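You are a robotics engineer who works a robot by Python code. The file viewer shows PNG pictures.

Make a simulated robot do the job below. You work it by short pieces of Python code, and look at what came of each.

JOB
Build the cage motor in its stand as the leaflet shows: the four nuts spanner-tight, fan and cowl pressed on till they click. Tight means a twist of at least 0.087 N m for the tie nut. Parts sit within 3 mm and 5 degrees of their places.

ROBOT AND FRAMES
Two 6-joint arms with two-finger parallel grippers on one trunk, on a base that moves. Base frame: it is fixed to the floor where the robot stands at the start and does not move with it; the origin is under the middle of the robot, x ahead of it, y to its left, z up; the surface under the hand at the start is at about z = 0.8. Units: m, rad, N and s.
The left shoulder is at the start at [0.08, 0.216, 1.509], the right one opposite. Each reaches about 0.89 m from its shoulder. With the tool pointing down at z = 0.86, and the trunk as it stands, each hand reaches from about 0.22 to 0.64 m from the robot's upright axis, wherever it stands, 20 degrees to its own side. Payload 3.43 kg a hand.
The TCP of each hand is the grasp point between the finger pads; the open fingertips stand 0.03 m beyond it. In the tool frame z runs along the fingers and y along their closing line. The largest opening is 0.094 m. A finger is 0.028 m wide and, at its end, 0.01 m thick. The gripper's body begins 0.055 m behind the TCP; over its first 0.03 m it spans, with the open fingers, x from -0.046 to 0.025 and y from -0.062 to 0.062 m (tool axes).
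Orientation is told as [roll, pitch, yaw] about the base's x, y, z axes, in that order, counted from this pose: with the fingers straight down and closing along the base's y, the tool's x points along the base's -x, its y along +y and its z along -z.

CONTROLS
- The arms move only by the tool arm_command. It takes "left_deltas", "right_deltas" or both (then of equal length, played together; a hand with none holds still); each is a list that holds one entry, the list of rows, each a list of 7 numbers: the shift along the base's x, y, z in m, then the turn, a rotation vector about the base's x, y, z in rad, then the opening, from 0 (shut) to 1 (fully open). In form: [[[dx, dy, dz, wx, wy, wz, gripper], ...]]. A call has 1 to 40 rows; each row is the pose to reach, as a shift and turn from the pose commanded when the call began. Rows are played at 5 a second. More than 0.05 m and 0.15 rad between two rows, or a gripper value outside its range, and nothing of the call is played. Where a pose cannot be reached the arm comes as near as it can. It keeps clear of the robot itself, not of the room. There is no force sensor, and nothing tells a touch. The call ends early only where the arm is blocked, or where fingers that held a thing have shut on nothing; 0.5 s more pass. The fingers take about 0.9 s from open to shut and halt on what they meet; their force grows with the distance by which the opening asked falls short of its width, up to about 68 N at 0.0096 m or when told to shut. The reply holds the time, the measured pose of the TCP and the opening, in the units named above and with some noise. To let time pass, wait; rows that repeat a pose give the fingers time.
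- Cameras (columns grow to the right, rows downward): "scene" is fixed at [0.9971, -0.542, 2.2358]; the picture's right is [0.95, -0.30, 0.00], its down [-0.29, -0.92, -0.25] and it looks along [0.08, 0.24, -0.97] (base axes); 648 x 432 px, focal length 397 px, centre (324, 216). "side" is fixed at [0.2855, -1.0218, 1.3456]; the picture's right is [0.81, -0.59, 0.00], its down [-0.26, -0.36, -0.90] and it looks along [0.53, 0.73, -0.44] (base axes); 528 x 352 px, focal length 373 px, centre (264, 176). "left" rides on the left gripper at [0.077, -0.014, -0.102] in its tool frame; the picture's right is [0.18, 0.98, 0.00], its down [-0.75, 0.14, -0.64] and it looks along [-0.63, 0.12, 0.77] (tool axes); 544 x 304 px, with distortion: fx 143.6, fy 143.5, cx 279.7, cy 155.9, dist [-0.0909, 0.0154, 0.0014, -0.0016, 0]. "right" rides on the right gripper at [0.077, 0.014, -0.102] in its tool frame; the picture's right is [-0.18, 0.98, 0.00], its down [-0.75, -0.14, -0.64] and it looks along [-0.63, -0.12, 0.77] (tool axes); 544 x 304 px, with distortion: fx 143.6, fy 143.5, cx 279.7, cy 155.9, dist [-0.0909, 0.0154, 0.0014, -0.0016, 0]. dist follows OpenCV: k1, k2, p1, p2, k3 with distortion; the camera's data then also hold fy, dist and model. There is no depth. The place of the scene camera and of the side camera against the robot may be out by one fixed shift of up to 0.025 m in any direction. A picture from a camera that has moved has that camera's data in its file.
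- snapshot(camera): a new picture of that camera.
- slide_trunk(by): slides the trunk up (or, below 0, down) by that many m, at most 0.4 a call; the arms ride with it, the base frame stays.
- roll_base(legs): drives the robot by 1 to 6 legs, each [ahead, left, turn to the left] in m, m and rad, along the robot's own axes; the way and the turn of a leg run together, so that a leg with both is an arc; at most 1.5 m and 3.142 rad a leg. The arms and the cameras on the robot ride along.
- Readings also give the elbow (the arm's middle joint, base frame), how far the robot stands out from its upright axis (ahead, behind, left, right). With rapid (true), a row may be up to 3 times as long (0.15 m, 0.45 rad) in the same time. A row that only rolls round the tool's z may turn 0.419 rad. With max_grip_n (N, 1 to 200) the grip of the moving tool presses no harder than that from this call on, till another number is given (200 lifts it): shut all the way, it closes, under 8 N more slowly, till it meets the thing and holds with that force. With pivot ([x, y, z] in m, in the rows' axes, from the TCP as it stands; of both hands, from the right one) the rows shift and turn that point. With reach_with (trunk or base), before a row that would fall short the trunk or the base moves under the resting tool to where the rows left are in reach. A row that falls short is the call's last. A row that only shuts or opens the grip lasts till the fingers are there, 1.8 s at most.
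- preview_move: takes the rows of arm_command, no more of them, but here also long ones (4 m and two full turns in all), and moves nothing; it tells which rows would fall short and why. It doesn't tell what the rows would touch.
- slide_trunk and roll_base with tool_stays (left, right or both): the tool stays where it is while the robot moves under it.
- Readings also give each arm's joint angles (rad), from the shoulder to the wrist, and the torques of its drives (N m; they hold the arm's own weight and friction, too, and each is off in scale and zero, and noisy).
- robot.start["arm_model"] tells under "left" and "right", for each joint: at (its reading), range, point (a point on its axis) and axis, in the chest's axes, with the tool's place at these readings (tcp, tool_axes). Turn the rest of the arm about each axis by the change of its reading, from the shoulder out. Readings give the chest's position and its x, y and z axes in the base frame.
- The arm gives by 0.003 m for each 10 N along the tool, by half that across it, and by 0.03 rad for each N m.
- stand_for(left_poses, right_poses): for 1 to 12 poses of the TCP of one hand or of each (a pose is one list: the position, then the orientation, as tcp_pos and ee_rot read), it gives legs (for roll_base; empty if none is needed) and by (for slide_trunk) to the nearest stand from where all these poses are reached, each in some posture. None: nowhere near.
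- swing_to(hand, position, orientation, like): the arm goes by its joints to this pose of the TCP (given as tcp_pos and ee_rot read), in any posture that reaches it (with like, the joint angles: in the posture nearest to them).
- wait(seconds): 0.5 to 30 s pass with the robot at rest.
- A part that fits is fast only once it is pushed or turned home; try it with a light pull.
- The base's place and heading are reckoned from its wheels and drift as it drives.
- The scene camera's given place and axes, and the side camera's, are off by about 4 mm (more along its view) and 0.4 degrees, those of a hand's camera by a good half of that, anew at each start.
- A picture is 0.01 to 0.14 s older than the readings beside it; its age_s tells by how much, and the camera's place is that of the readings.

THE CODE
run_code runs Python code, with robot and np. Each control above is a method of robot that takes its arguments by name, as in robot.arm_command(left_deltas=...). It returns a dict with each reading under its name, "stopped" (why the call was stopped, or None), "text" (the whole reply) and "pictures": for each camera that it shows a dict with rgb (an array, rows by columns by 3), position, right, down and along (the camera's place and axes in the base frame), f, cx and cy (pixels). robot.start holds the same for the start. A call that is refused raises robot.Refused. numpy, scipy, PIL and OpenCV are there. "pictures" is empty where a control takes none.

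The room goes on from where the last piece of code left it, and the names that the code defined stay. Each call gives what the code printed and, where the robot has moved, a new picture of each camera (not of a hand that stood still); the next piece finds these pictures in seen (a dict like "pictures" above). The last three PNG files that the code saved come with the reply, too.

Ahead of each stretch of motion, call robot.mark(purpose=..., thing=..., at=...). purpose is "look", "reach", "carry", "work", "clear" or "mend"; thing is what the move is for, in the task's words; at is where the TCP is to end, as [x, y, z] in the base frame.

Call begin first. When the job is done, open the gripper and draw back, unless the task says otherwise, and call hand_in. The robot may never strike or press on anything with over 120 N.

Request:
begin()

```text
The code runs in /workdir/runs/start0.
t: 0.0
left_tcp_pos: [0.5312, 0.0392, 1.0662]
left_ee_rot: [-0.002, 0.0, 0.001]
left_opening: 0.0939
left_joint angles: [-0.374, 0.398, 0.0, 1.552, 0.0, -1.95, 0.374]
left_joint torques: [0.21, 15.56, 0.33, 5.89, -0.07, 0.0, 0.23]
left_elbow: [0.244, 0.1521, 1.1895]
right_tcp_pos: [0.4747, -0.4262, 1.0665]
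right_ee_rot: [0.0, 0.0, 0.0]
right_opening: 0.0939
right_joint angles: [0.492, 0.302, 0.0, 1.698, 0.0, -2.0, -0.492]
right_joint torques: [0.98, 17.48, 1.74, 4.88, 0.11, -0.02, -0.07]
right_elbow: [0.2063, -0.2842, 1.1738]
trunk travel left (down, up): [-0.84, 0.0]
robot x, y, heading: [0.0042, 0.0016, -0.0]
stands out: [0.58, 0.332, 0.306, 0.489]
chest position: [0.0012, -0.0004, 1.5086]
chest axes: [[1.0, 0.0, -0.0002], [0.0, 1.0, 0.0001], [0.0002, -0.0001, 1.0]]
at 0 s; pictures: scene, right, left, side
```

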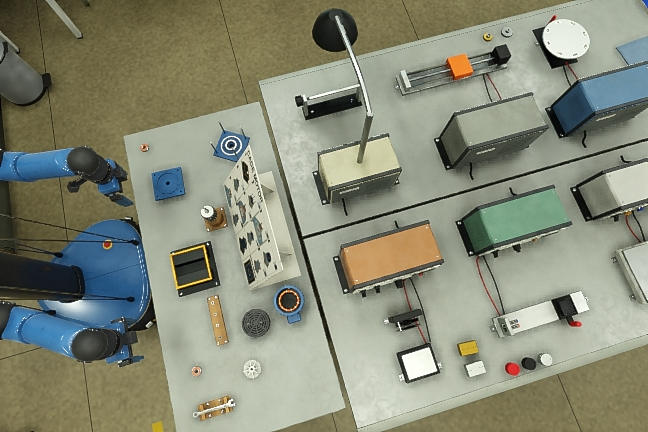

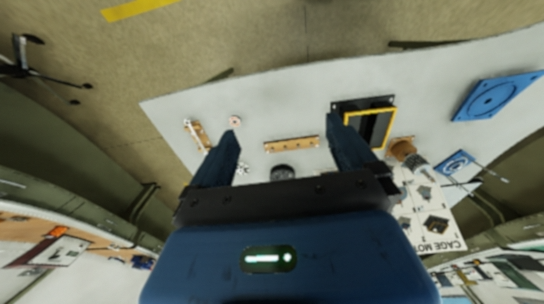

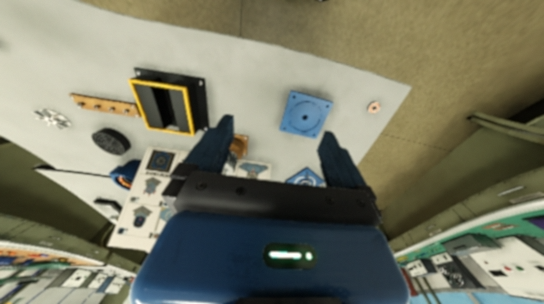

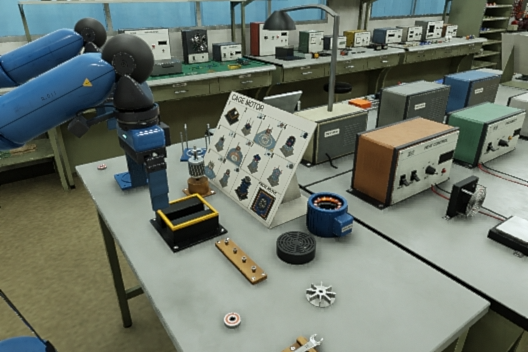

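```python
import numpy as np, cv2
from PIL import Image
print(robot.start.keys())
print(robot.start['arm_model'])
for k,v in robot.start['pictures'].items():
    print(k,{a:b for a,b in v.items() if a!='rgb'})
def avg(cam,n=8):
    ims=[]
    for i in range(n):
        r=robot.snapshot(camera=cam)
        p=r['pictures'][cam]; ims.append(p['rgb'].astype(np.float32))
    p=dict(p); p['rgb']=np.mean(ims,0); return p
def crop(p,box,s,name):
    im=p['rgb'] if isinstance(p,dict) else p
    x0,y0,x1,y1=box
    c=cv2.resize(im[y0:y1,x0:x1].astype(np.float32),None,fx=s,fy=s,interpolation=cv2.INTER_CUBIC)
    Image.fromarray(np.clip(c,0,255).astype(np.uint8)).save(name)
S0=avg('scene'); D0=avg('side')
crop(S0,(110,90,350,432),4,'a.png')
crop(D0,(190,80,330,240),7,'b.png')
crop(D0,(60,110,380,352),4,'c.png')
print(robot.snapshot(camera='left')['text'])
```

```text
dict_keys(['stopped', 'text', 't', 'left_tcp_pos', 'left_ee_rot', 'left_opening', 'left_joint angles', 'left_joint torques', 'left_elbow', 'right_tcp_pos', 'right_ee_rot', 'right_opening', 'right_joint angles', 'right_joint torques', 'right_elbow', 'trunk travel left (down, up)', 'robot x, y, heading', 'stands out', 'chest position', 'chest axes', 'pictures', 'arm_model'])
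{'left': {'at': [-0.37298, 0.39828, 0.0, 1.55142, 0.0, -1.94971, 0.37298], 'range': [[-1.8675, 1.8675], [-1.15192, 2.16421], [0.0, 0.0], [0.03491, 2.56563], [-2.86234, 2.86234], [-2.00713, 2.00713], [-3.00197, 3.00197]], 'point': [[0.0796, 0.2158, 0.1021], [0.0797, 0.2158, 0.0002], [0.1189, 0.2004, -0.1], [0.2424, 0.1521, -0.3195], [0.343, 0.1127, -0.3162], [0.5298, 0.0396, -0.2363], [0.5299, 0.0396, -0.3063]], 'axis': [[-0.0002, 0.0001, 1.0], [-0.3644, -0.9312, 0.0], [0.0, 0.0, 0.0], [-0.3644, -0.9312, 0.0], [-0.8651, 0.3386, -0.3701], [-0.3644, -0.9312, -0.0001], [-0.0002, 0.0, 1.0]], 'slides': [False, False, False, False, False, False, False], 'tcp': [0.5299, 0.0396, -0.4413], 'tool_axes': [[-1.0, 0.0001, -0.0002], [0.0001, 1.0, 0.0], [0.0002, 0.0, -1.0]]}, 'right': {'at': [0.49148, 0.30159, 0.0, 1.69821, 0.0, -1.9998, -0.49148], 'range': [[-1.8675, 1.8675], [-1.15192, 2.16421], [0.0, 0.0], [0.03491, 2.56563], [-2.86234, 2.86234], [-2.00713, 2.00713], [-3.00197, 3.00197]], 'point': [[0.0796, -0.2155, 0.1021], [0.0797, -0.2155, 0.0002], [0.1081, -0.2308, -0.1036], [0.2058, -0.283, -0.3348], [0.3008, -0.3339, -0.3262], [0.474, -0.4265, -0.2363], [0.474, -0.4265, -0.3063]], 'axis': [[0.0002, -0.0001, -1.0], [-0.4719, -0.8817, 0.0], [0.0, 0.0, 0.0], [-0.4719, -0.8817, 0.0], [0.8017, -0.4291, 0.4162], [-0.4719, -0.8816, 0.0], [0.0003, -0.0002, -1.0]], 'slides': [False, False, False, False, False, False, False], 'tcp': [0.474, -0.4266, -0.4413], 'tool_axes': [[-1.0, 0.0, -0.0003], [0.0, 1.0, -0.0002], [0.0003, -0.0002, -1.0]]}}
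scene {'position': array([ 0.9971, -0.542 ,  2.2358]), 'right': array([ 0.9533, -0.302 ,  0.    ]), 'down': array([-0.292 , -0.922 , -0.2542]), 'along': array([ 0.0768,  0.2423, -0.9671]), 'f': 396.7, 'cx': 324.0, 'cy': 216.0, 'age_s': 0.076}
right {'position': array([ 0.3974, -0.413 ,  1.1708]), 'right': array([ 0.1841,  0.9829, -0.0018]), 'down': array([ 0.7537, -0.1401,  0.6421]), 'along': array([ 0.6309, -0.1195, -0.7666]), 'f': 143.6, 'cx': 279.7, 'cy': 155.9, 'fy': 143.5, 'dist': array([-0.0909,  0.0154,  0.0014, -0.0016,  0.    ]), 'model': 'radial', 'age_s': 0.027}
left {'position': array([0.4539, 0.0234, 1.1676]), 'right': array([-0.1835,  0.983 ,  0.001 ]), 'down': array([0.7537, 0.14  , 0.6422]), 'along': array([ 0.6311,  0.1186, -0.7666]), 'f': 143.6, 'cx': 279.7, 'cy': 155.9, 'fy': 143.5, 'dist': array([-0.0909,  0.0154,  0.0014, -0.0016,  0.    ]), 'model': 'radial', 'age_s': 0.04}
side {'position': array([ 0.2855, -1.0218,  1.3456]), 'right': array([ 0.8097, -0.5869,  0.    ]), 'down': array([-0.2609, -0.3599, -0.8958]), 'along': array([ 0.5257,  0.7253, -0.4446]), 'f': 372.6, 'cx': 264.0, 'cy': 176.0, 'age_s': 0.076}
taken
at 0 s; pictures: a.png, b.png, c.png
```

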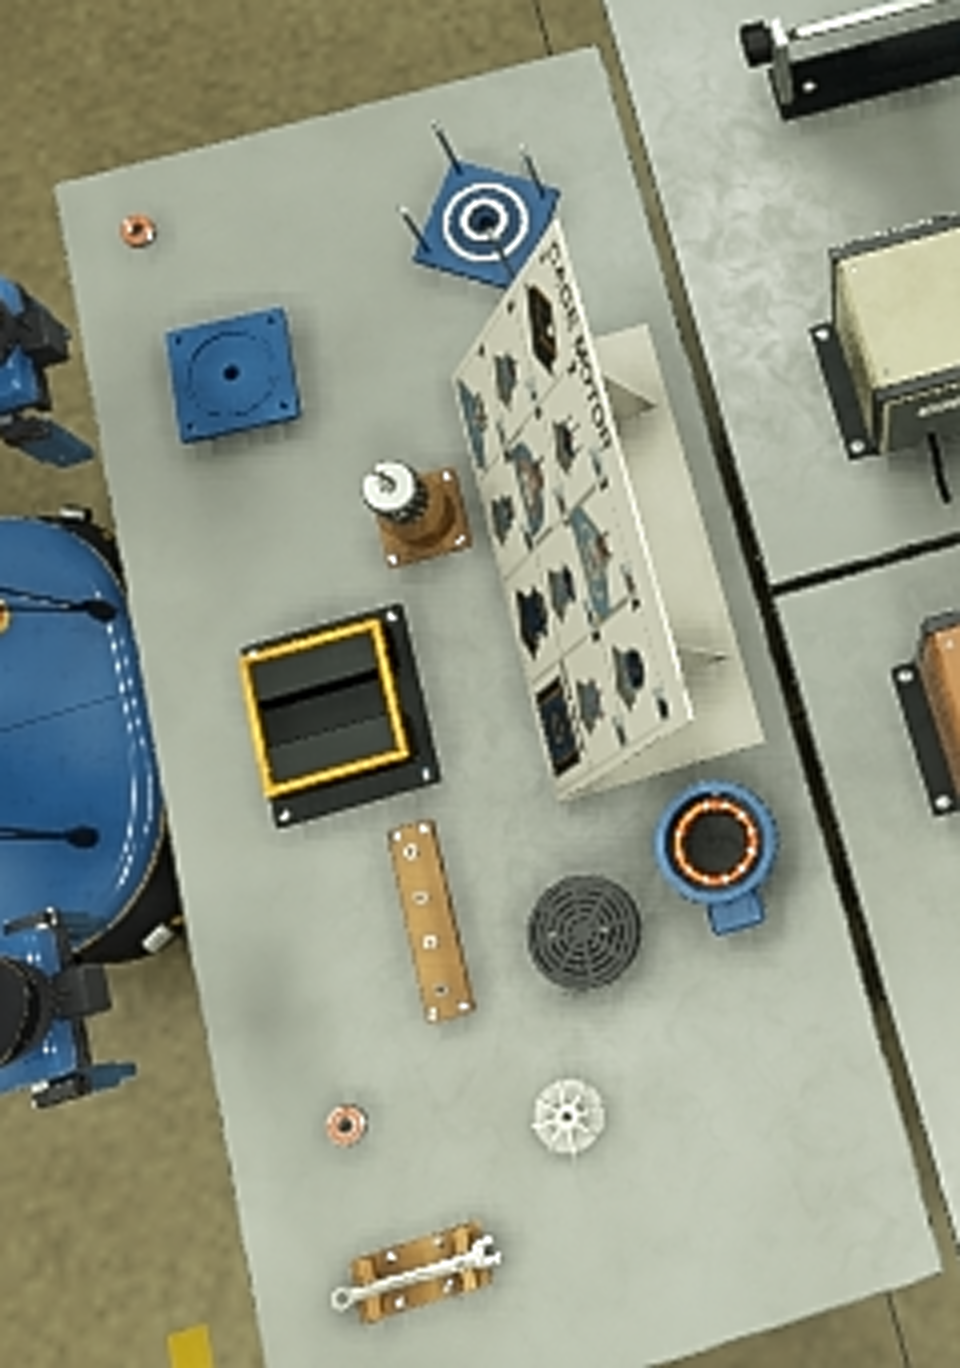

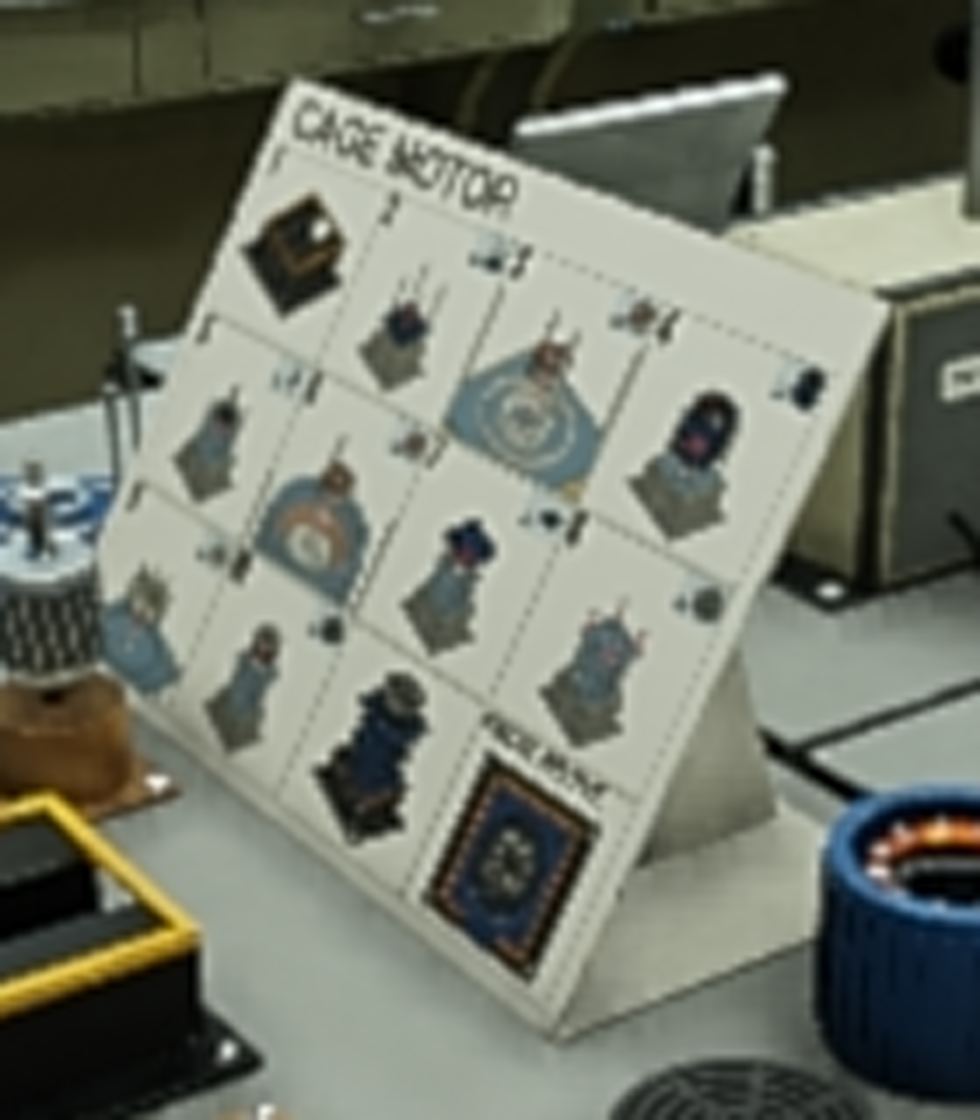

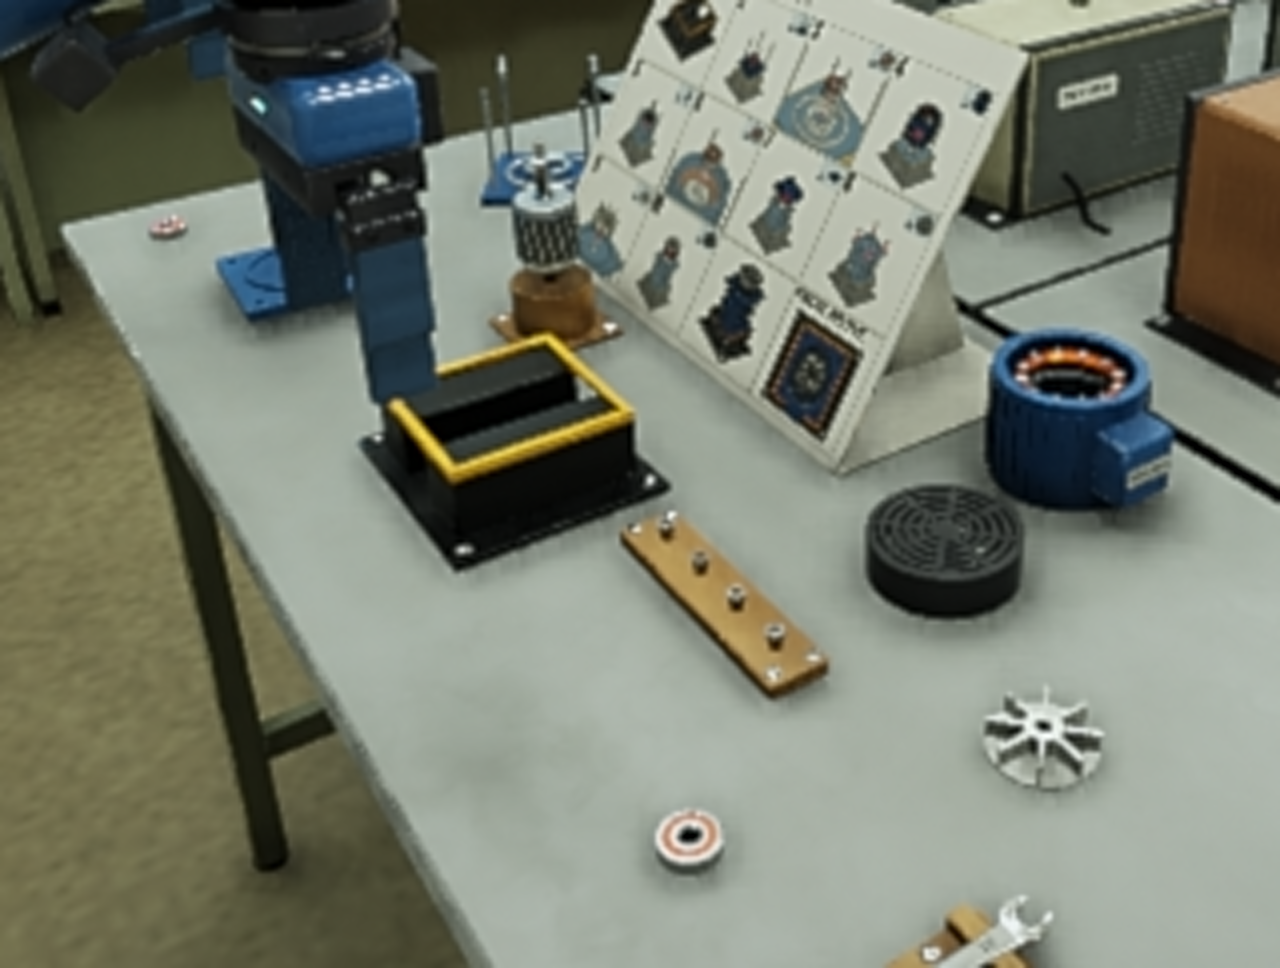

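```python
import time
from scipy.spatial.transform import Rotation as Rot
from scipy.optimize import least_squares
def Kof(p):
    return np.array([[p['f'],0,p['cx']],[0,p.get('fy',p['f']),p['cy']],[0,0,1.]])
def Rof(p):
    M=np.array([p['right'],p['down'],p['along']]).T
    u,s,vt=np.linalg.svd(M); return u@vt
def proj(p,X):
    X=np.asarray(X,float); sh=X.shape[:-1]
    Xc=(X.reshape(-1,3)-p['position'])@Rof(p)
    x=Xc[:,0]/Xc[:,2]; y=Xc[:,1]/Xc[:,2]
    if 'dist' in p:
        k1,k2,p1,p2,k3=p['dist']; r2=x*x+y*y
        d=1+k1*r2+k2*r2*r2+k3*r2**3
        x,y=x*d+2*p1*x*y+p2*(r2+2*x*x), y*d+p1*(r2+2*y*y)+2*p2*x*y
    uv=np.stack([p['f']*x+p['cx'],p.get('fy',p['f'])*y+p['cy']],-1)
    uv[Xc[:,2]<=0]=-1e4
    return uv.reshape(sh+(2,))
def ray(p,uv):
    uv=np.asarray(uv,float).reshape(-1,1,2)
    if 'dist' in p:
        n=cv2.undistortPointsIter(uv,Kof(p),np.array(p['dist']),None,None,(3,100,1e-9)).reshape(-1,2)
    else:
        n=(uv.reshape(-1,2)-[p['cx'],p['cy']])/p['f']
    d=np.c_[n,np.ones(len(n))]@Rof(p).T
    return d/np.linalg.norm(d,axis=1,keepdims=True)
def onz(p,uv,z):
    d=ray(p,uv); t=(z-p['position'][2])/d[:,2]
    return np.squeeze(p['position']+d*t[:,None])
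def tri(obs):
    A=np.zeros((3,3));b=np.zeros(3)
    for p,uv in obs:
        d=ray(p,uv)[0]; M=np.eye(3)-np.outer(d,d); A+=M;b+=M@p['position']
    X=np.linalg.solve(A,b)
    return X,[np.round(proj(p,X)-uv,1) for p,uv in obs]
def ortho(p,c,half,z,res=0.0005):
    # top view: picture up = +x, picture left = +y
    n=int(2*half/res)
    a=(np.arange(n)-n/2)*res
    X=np.stack(np.broadcast_arrays(c[0]-a[:,None],c[1]-a[None,:],z),-1)
    uv=proj(p,X).astype(np.float32)
    return cv2.remap(p['rgb'].astype(np.float32),uv[...,0],uv[...,1],cv2.INTER_CUBIC)
def save(im,name): Image.fromarray(np.clip(im,0,255).astype(np.uint8)).save(name)
np.set_printoptions(precision=4,suppress=True,linewidth=150)
L0=avg('left');R0=avg('right')
crop(L0,(0,0,544,304),3,'a.png');crop(R0,(0,0,544,304),3,'b.png')
src=np.float32([[295,78],[888,300],[556,1040],[55,635]])/7+[190,80]-0.43
dst=np.float32([[0,0],[1400,0],[1400,1100],[0,1100]])
D0=avg('side',24)
H=cv2.getPerspectiveTransform(src.astype(np.float32),dst)
save(cv2.warpPerspective(D0['rgb'],H,(1400,1100),flags=cv2.INTER_LANCZOS4)*1.2,'c.png')
```

```text
at 0 s; pictures: a.png, b.png, c.png
```

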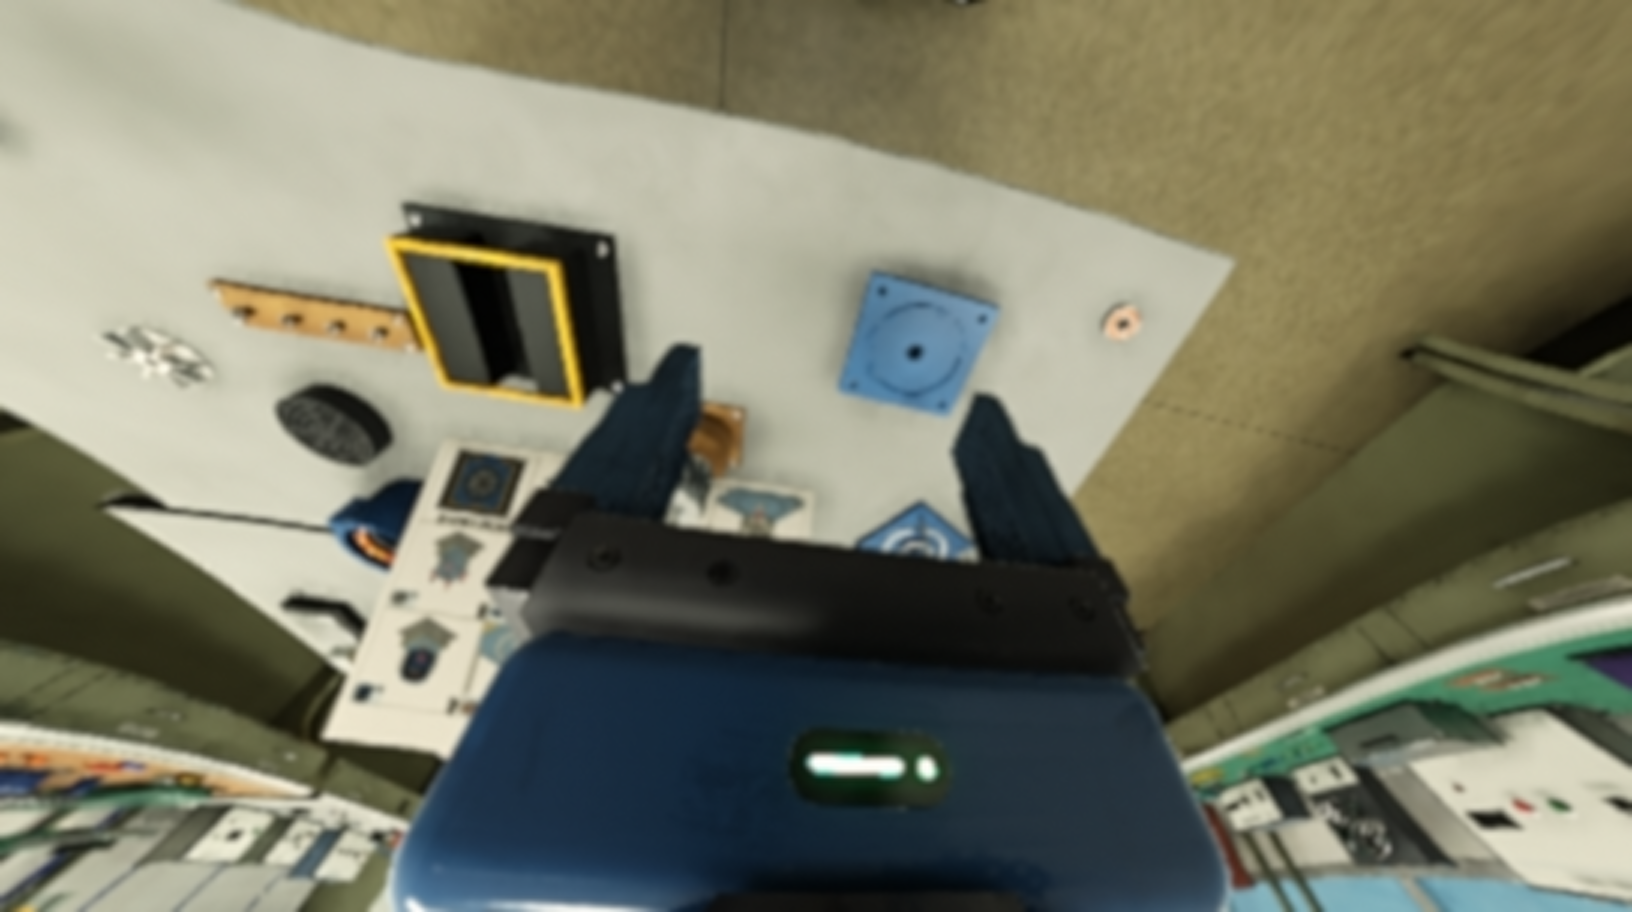

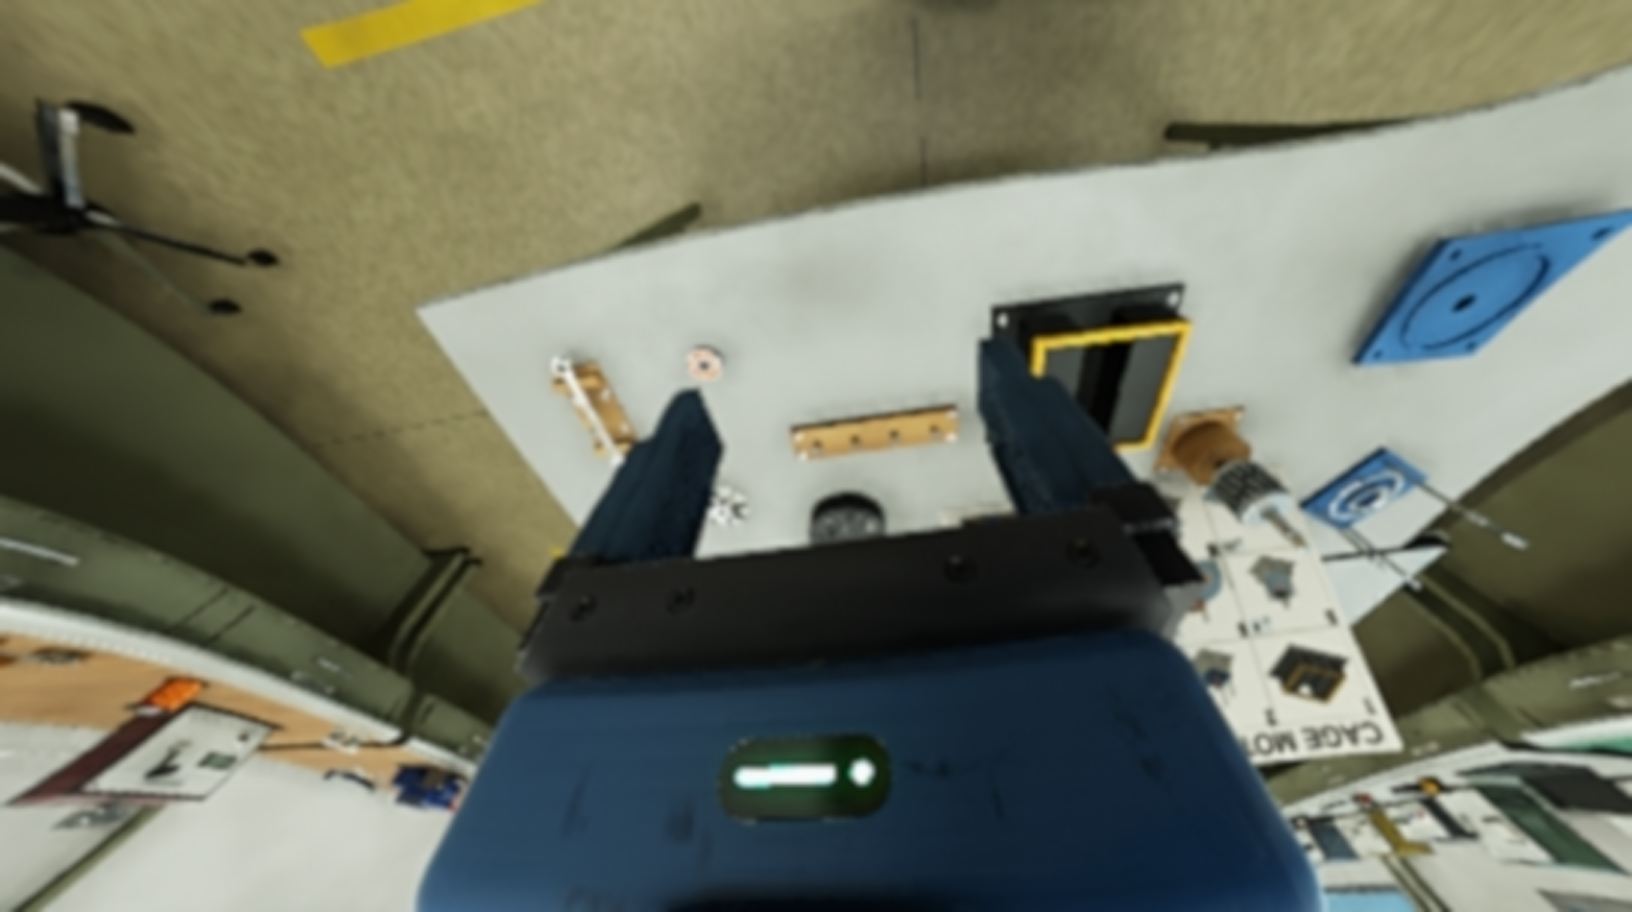

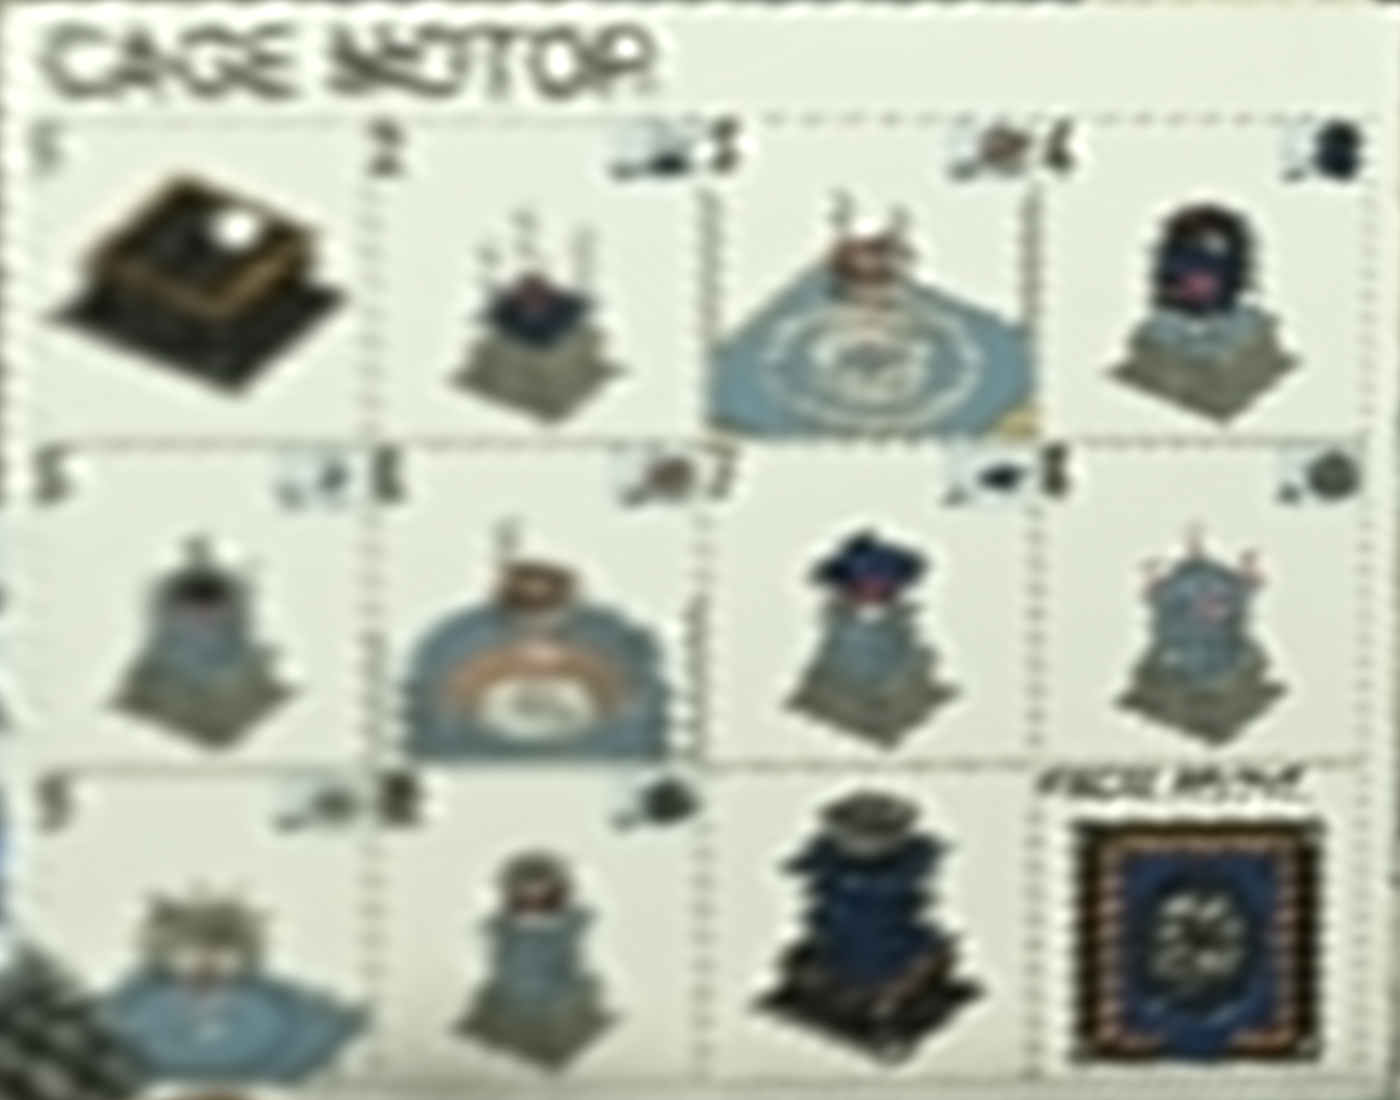

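```python
S0=avg('scene',24)
def gcrop(p,box,s,name=None,step=10,gain=1.0,gamma=1.0,pts=None):
    im=p['rgb'] if isinstance(p,dict) else p
    x0,y0,x1,y1=box
    c=cv2.resize(im[y0:y1,x0:x1].astype(np.float32),None,fx=s,fy=s,interpolation=cv2.INTER_CUBIC)
    c=(np.clip(c*gain/255,0,1)**gamma*255).astype(np.uint8).copy()
    for u in range((x0//step+1)*step,x1,step):
        X=int(round((u-x0+0.5)*s-0.5)); cv2.line(c,(X,0),(X,8),(255,0,0),1); cv2.putText(c,str(u),(X-12,20),0,0.4,(255,0,0),1)
        for v in range((y0//step+1)*step,y1,step):
            Y=int(round((v-y0+0.5)*s-0.5)); cv2.circle(c,(X,Y),1,(255,0,255),-1)
    for v in range((y0//step+1)*step,y1,step):
        Y=int(round((v-y0+0.5)*s-0.5)); cv2.line(c,(0,Y),(8,Y),(255,0,0),1); cv2.putText(c,str(v),(10,Y+4),0,0.4,(255,0,0),1)
    if pts is not None:
        cols=[(255,0,0),(0,255,0),(255,255,0),(0,255,255),(255,0,255)]
        for i,P in enumerate(pts):
            uv=proj(p,np.atleast_2d(P)); q=(uv-[x0,y0]+0.5)*s-0.5
            for a in q:
                if abs(a).max()<1e4: cv2.circle(c,(int(round(a[0])),int(round(a[1]))),1 if len(q)>8 else 3,cols[i%5],-1)
    if name: Image.fromarray(c).save(name)
    return c
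gcrop(S0,(120,110,260,240),9,'a.png')
gcrop(S0,(160,230,320,432),7,'b.png')
gcrop(D0,(140,180,360,352),6,'c.png')
```

```text
at 0 s; pictures: a.png, b.png, c.png
```

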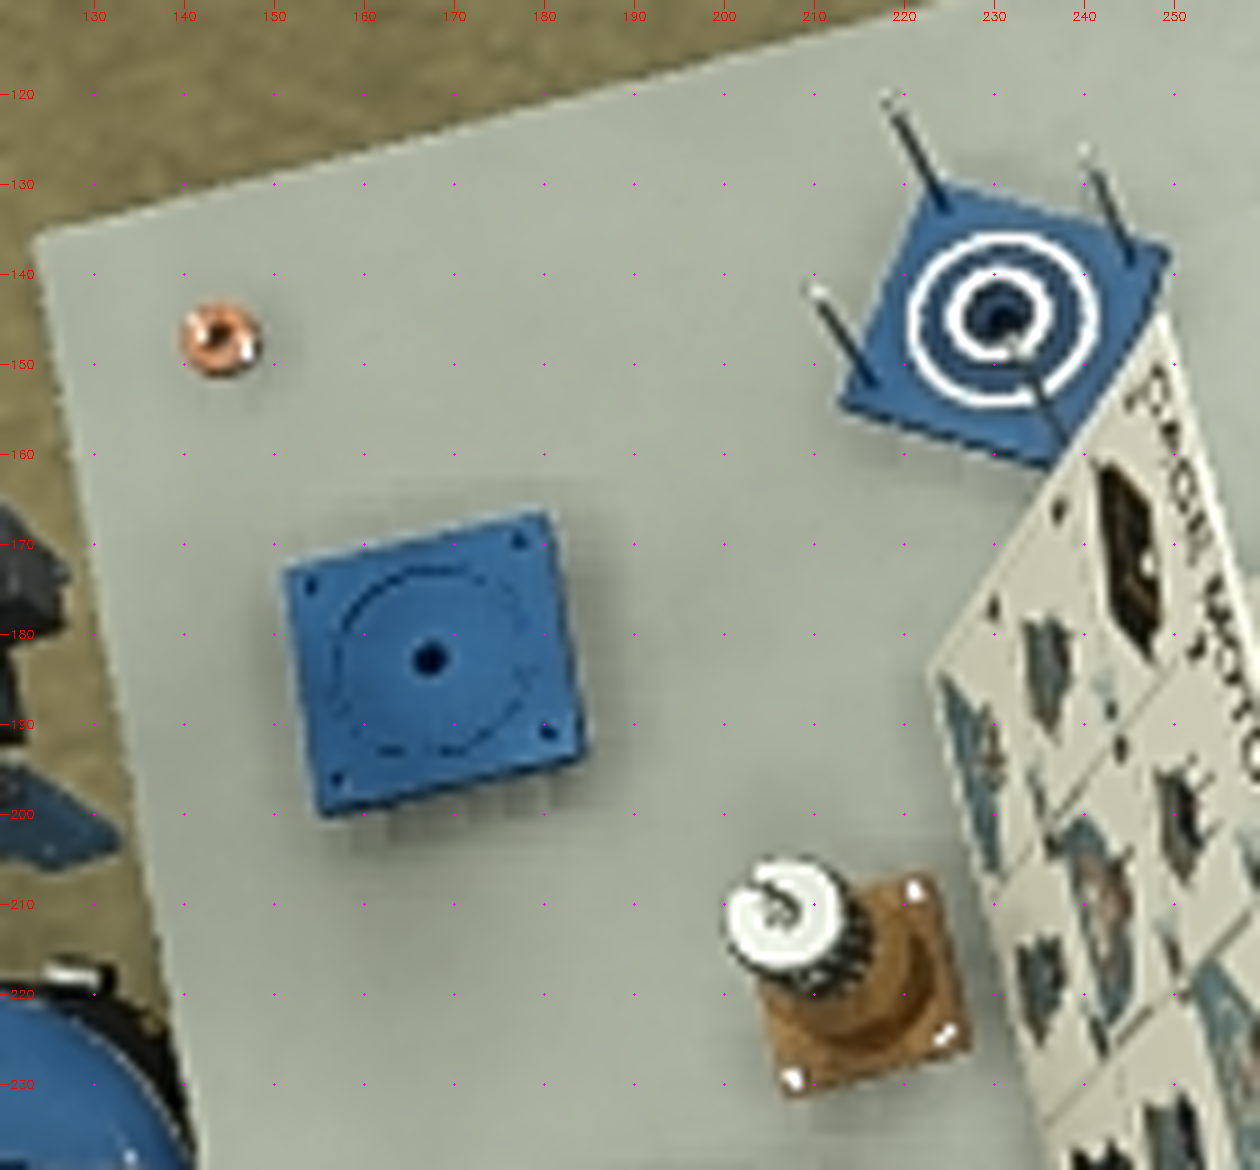

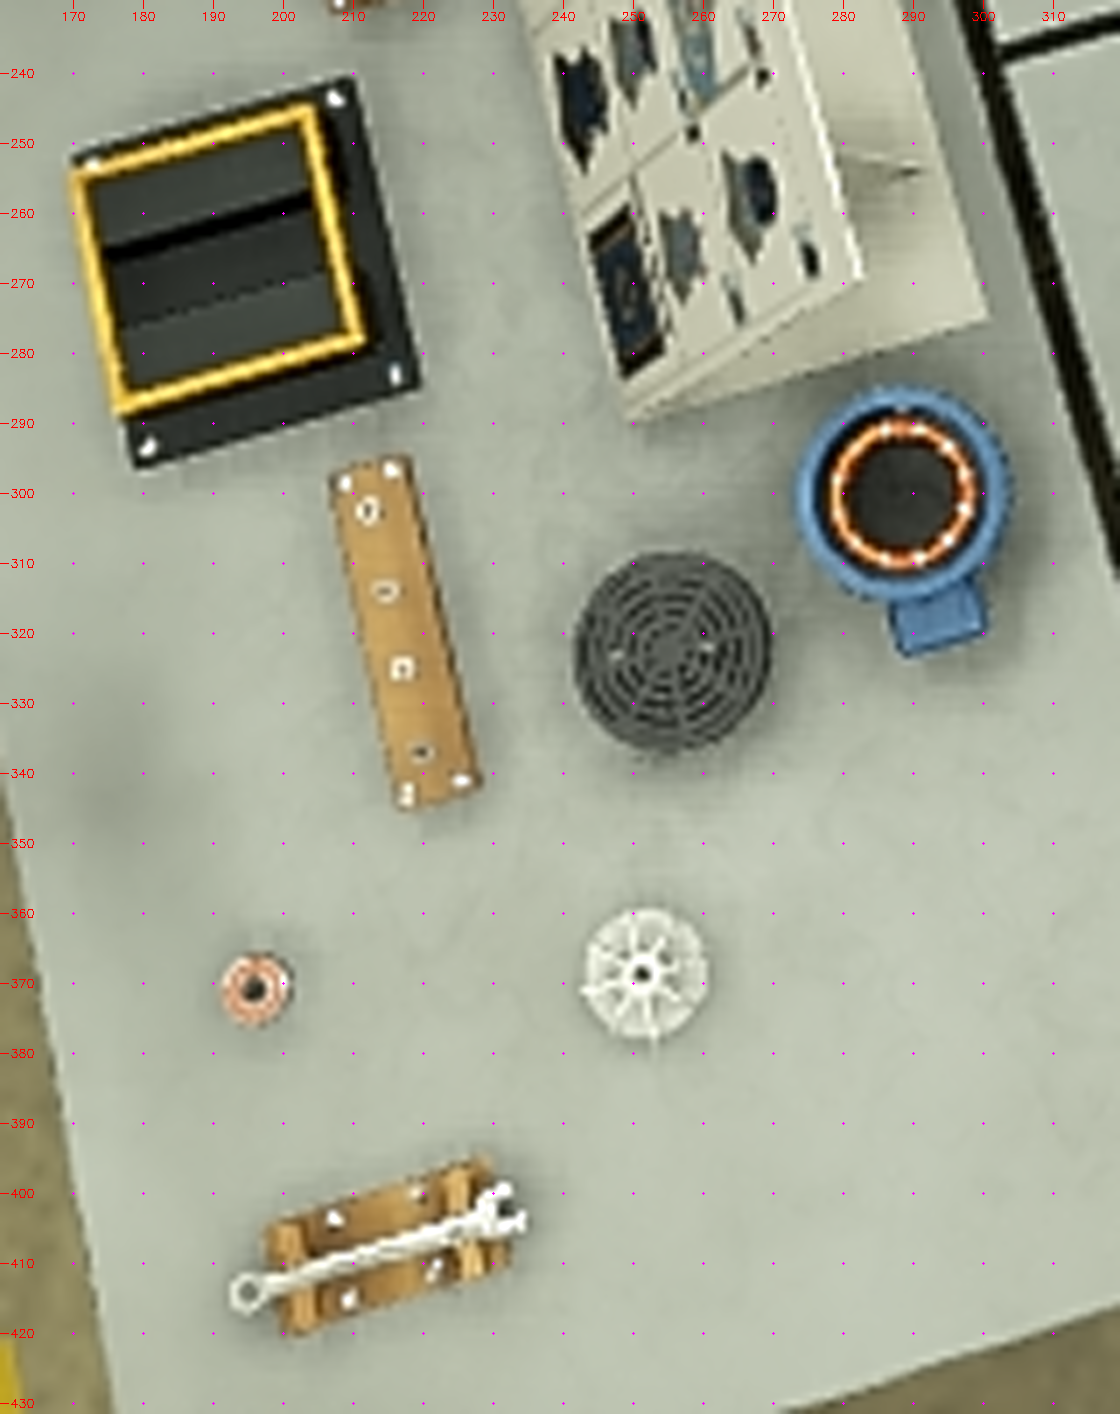

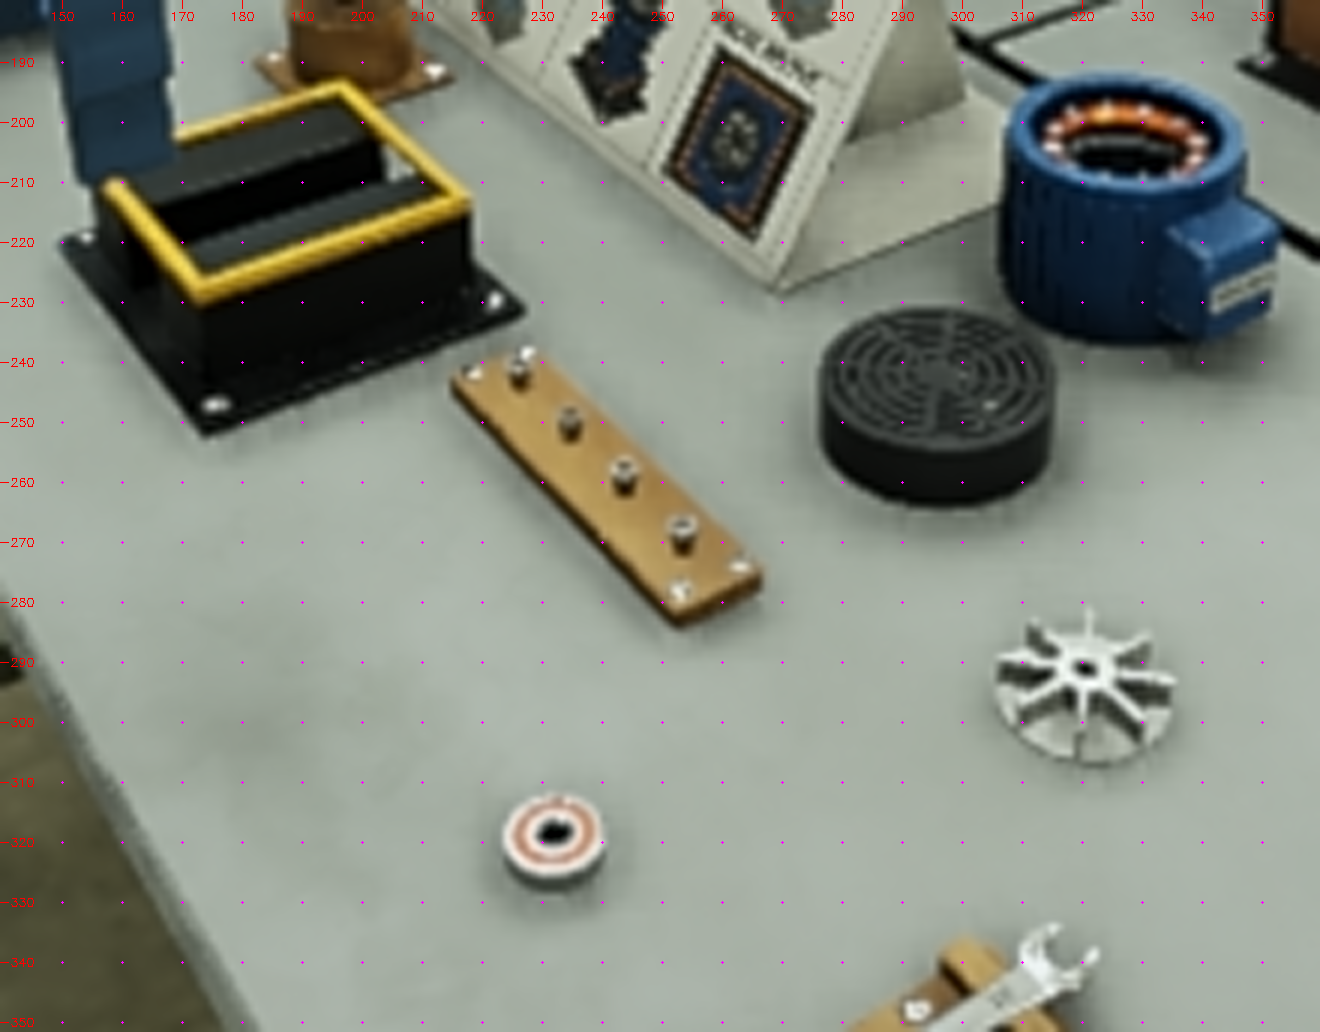

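```python
gcrop(L0,(20,50,420,200),4,'a.png',step=20)
gcrop(R0,(130,60,544,210),4,'b.png',step=20)
gcrop(D0,(70,110,230,210),9,'c.png')
```

```text
at 0 s; pictures: a.png, b.png, c.png
```

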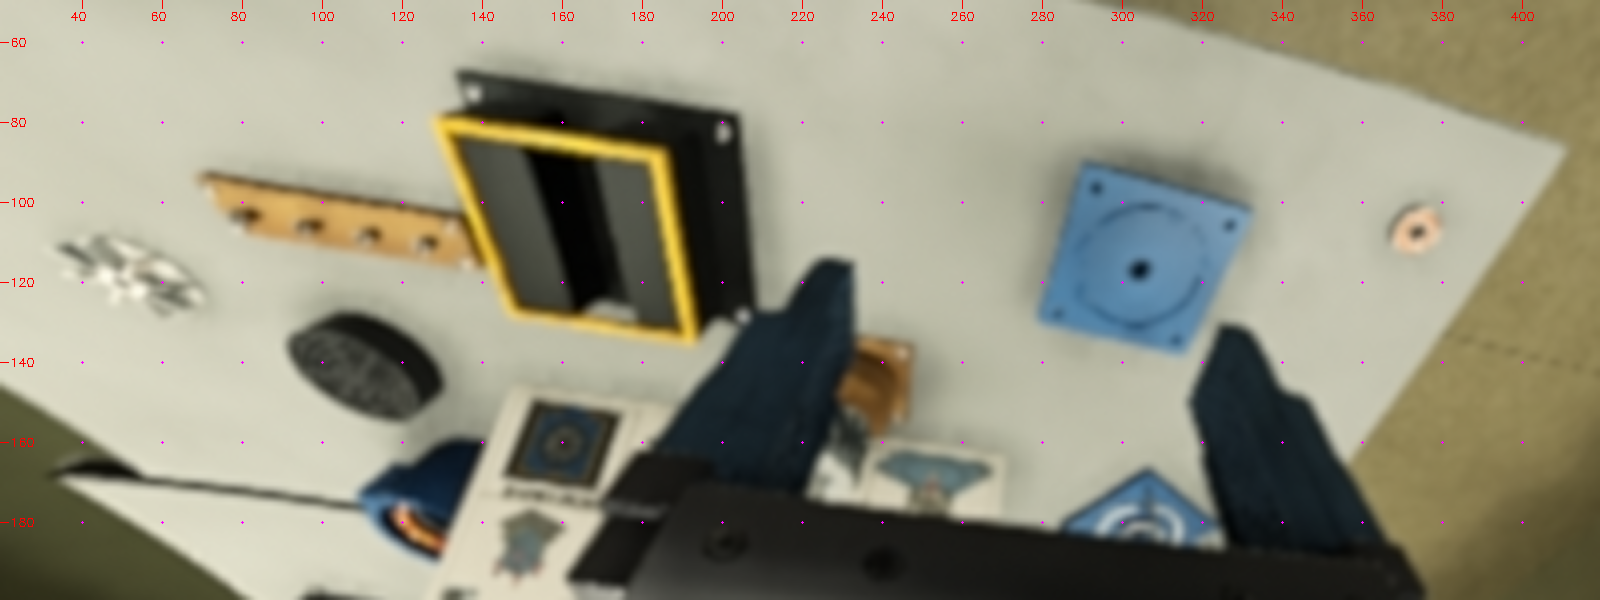

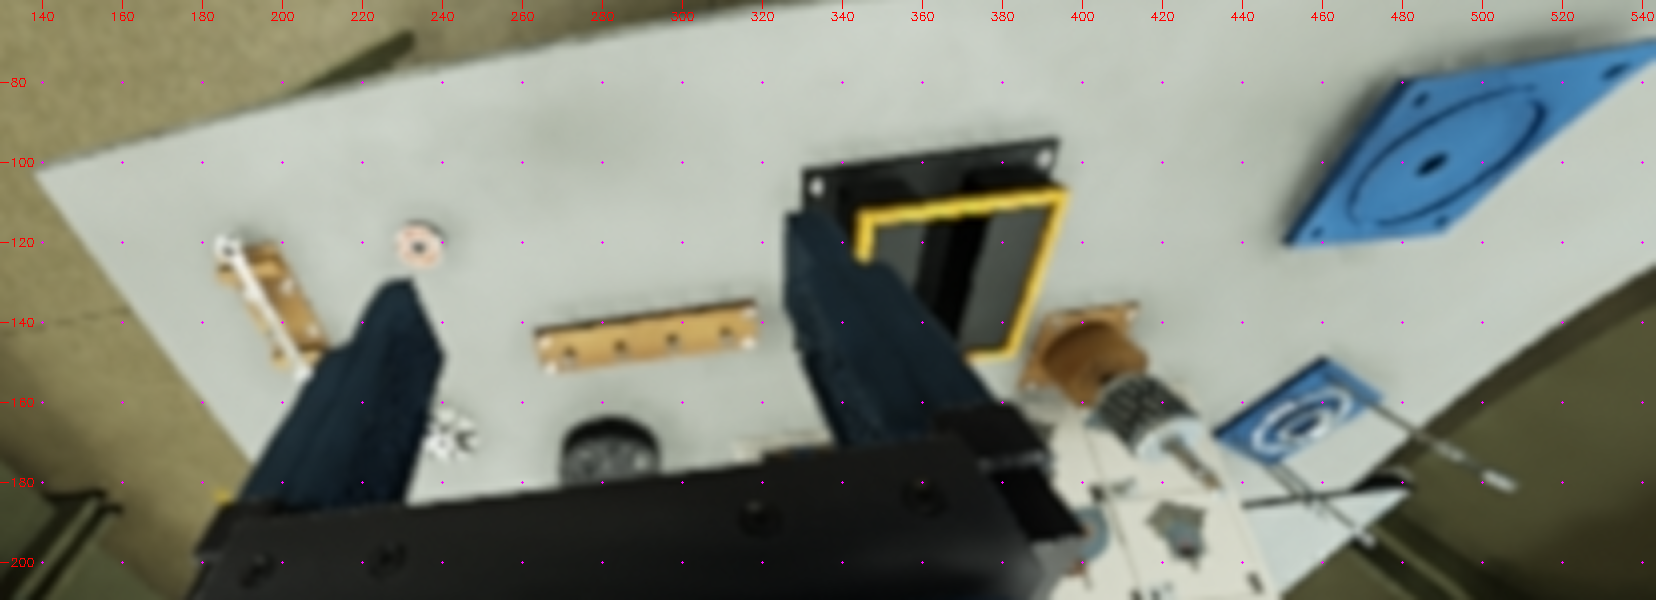

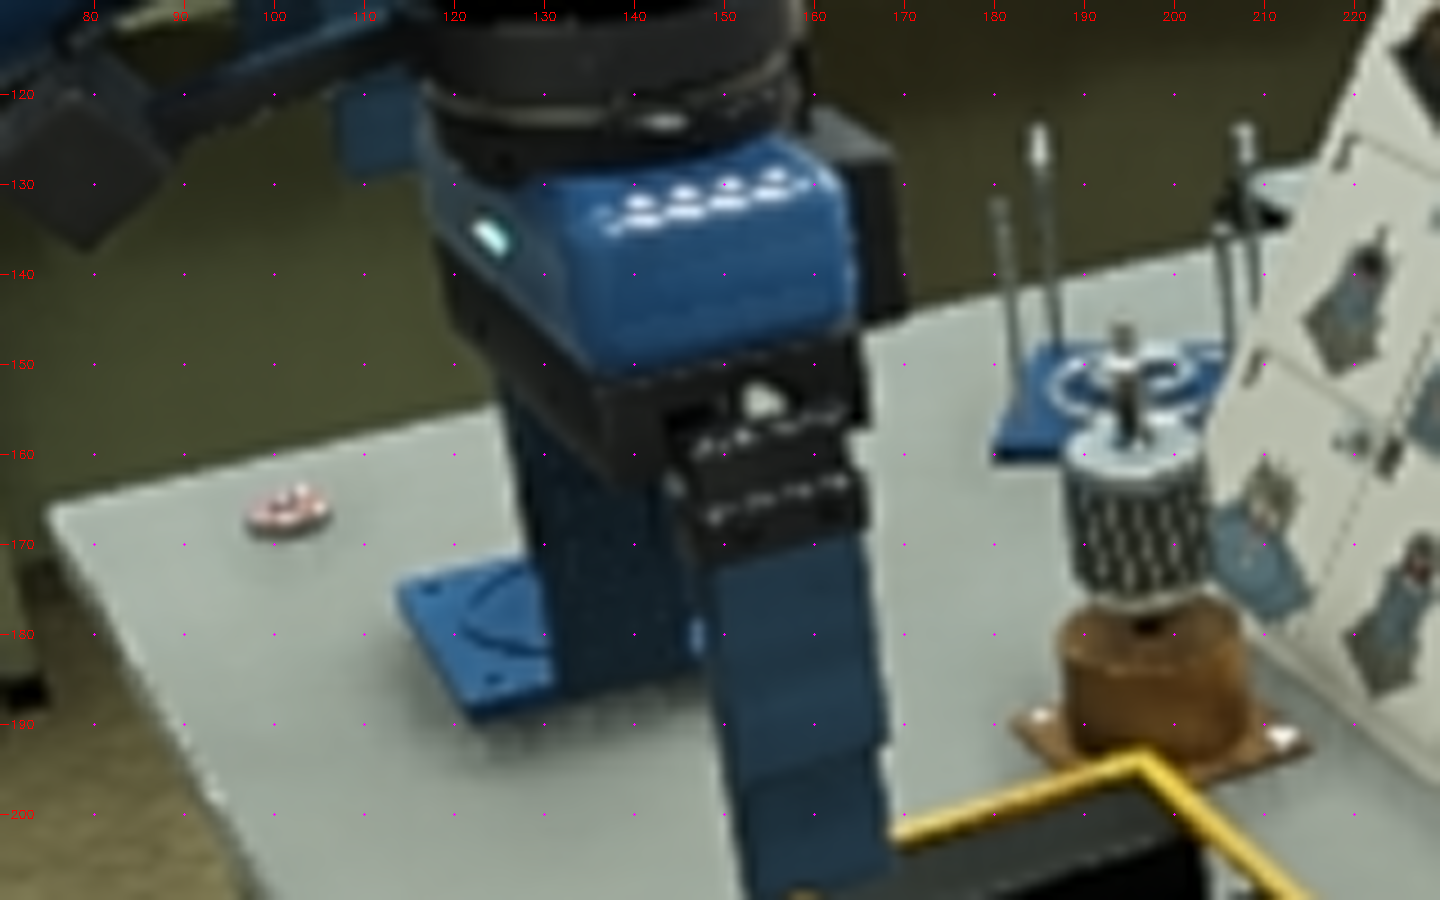

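```python
for c in ['left','right']:
    for i in range(5):
        r=robot.snapshot(camera=c); p=r['pictures'][c]
        print(c,p['position'],p['right'],p['along'],p['age_s'])
print({k:v for k,v in r.items() if k!='pictures'})
print([m for m in dir(robot) if not m.startswith('_')])
```

```text
left [0.4539 0.0234 1.1676] [-0.1835  0.983   0.001 ] [ 0.6311  0.1186 -0.7666] 0.04
left [0.4539 0.0234 1.1676] [-0.1835  0.983   0.001 ] [ 0.6311  0.1186 -0.7666] 0.04
left [0.4539 0.0234 1.1676] [-0.1835  0.983   0.001 ] [ 0.6311  0.1186 -0.7666] 0.04
left [0.4539 0.0234 1.1676] [-0.1835  0.983   0.001 ] [ 0.6311  0.1186 -0.7666] 0.04
left [0.4539 0.0234 1.1676] [-0.1835  0.983   0.001 ] [ 0.6311  0.1186 -0.7666] 0.04
right [ 0.3974 -0.413   1.1708] [ 0.1841  0.9829 -0.0018] [ 0.6309 -0.1195 -0.7666] 0.027
right [ 0.3974 -0.413   1.1708] [ 0.1841  0.9829 -0.0018] [ 0.6309 -0.1195 -0.7666] 0.027
right [ 0.3974 -0.413   1.1708] [ 0.1841  0.9829 -0.0018] [ 0.6309 -0.1195 -0.7666] 0.027
right [ 0.3974 -0.413   1.1708] [ 0.1841  0.9829 -0.0018] [ 0.6309 -0.1195 -0.7666] 0.027
right [ 0.3974 -0.413   1.1708] [ 0.1841  0.9829 -0.0018] [ 0.6309 -0.1195 -0.7666] 0.027
{'stopped': None, 'text': 'taken', 'taken': ''}
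['Refused', 'start']
at 0 s; pictures: none, as the robot has not moved
```

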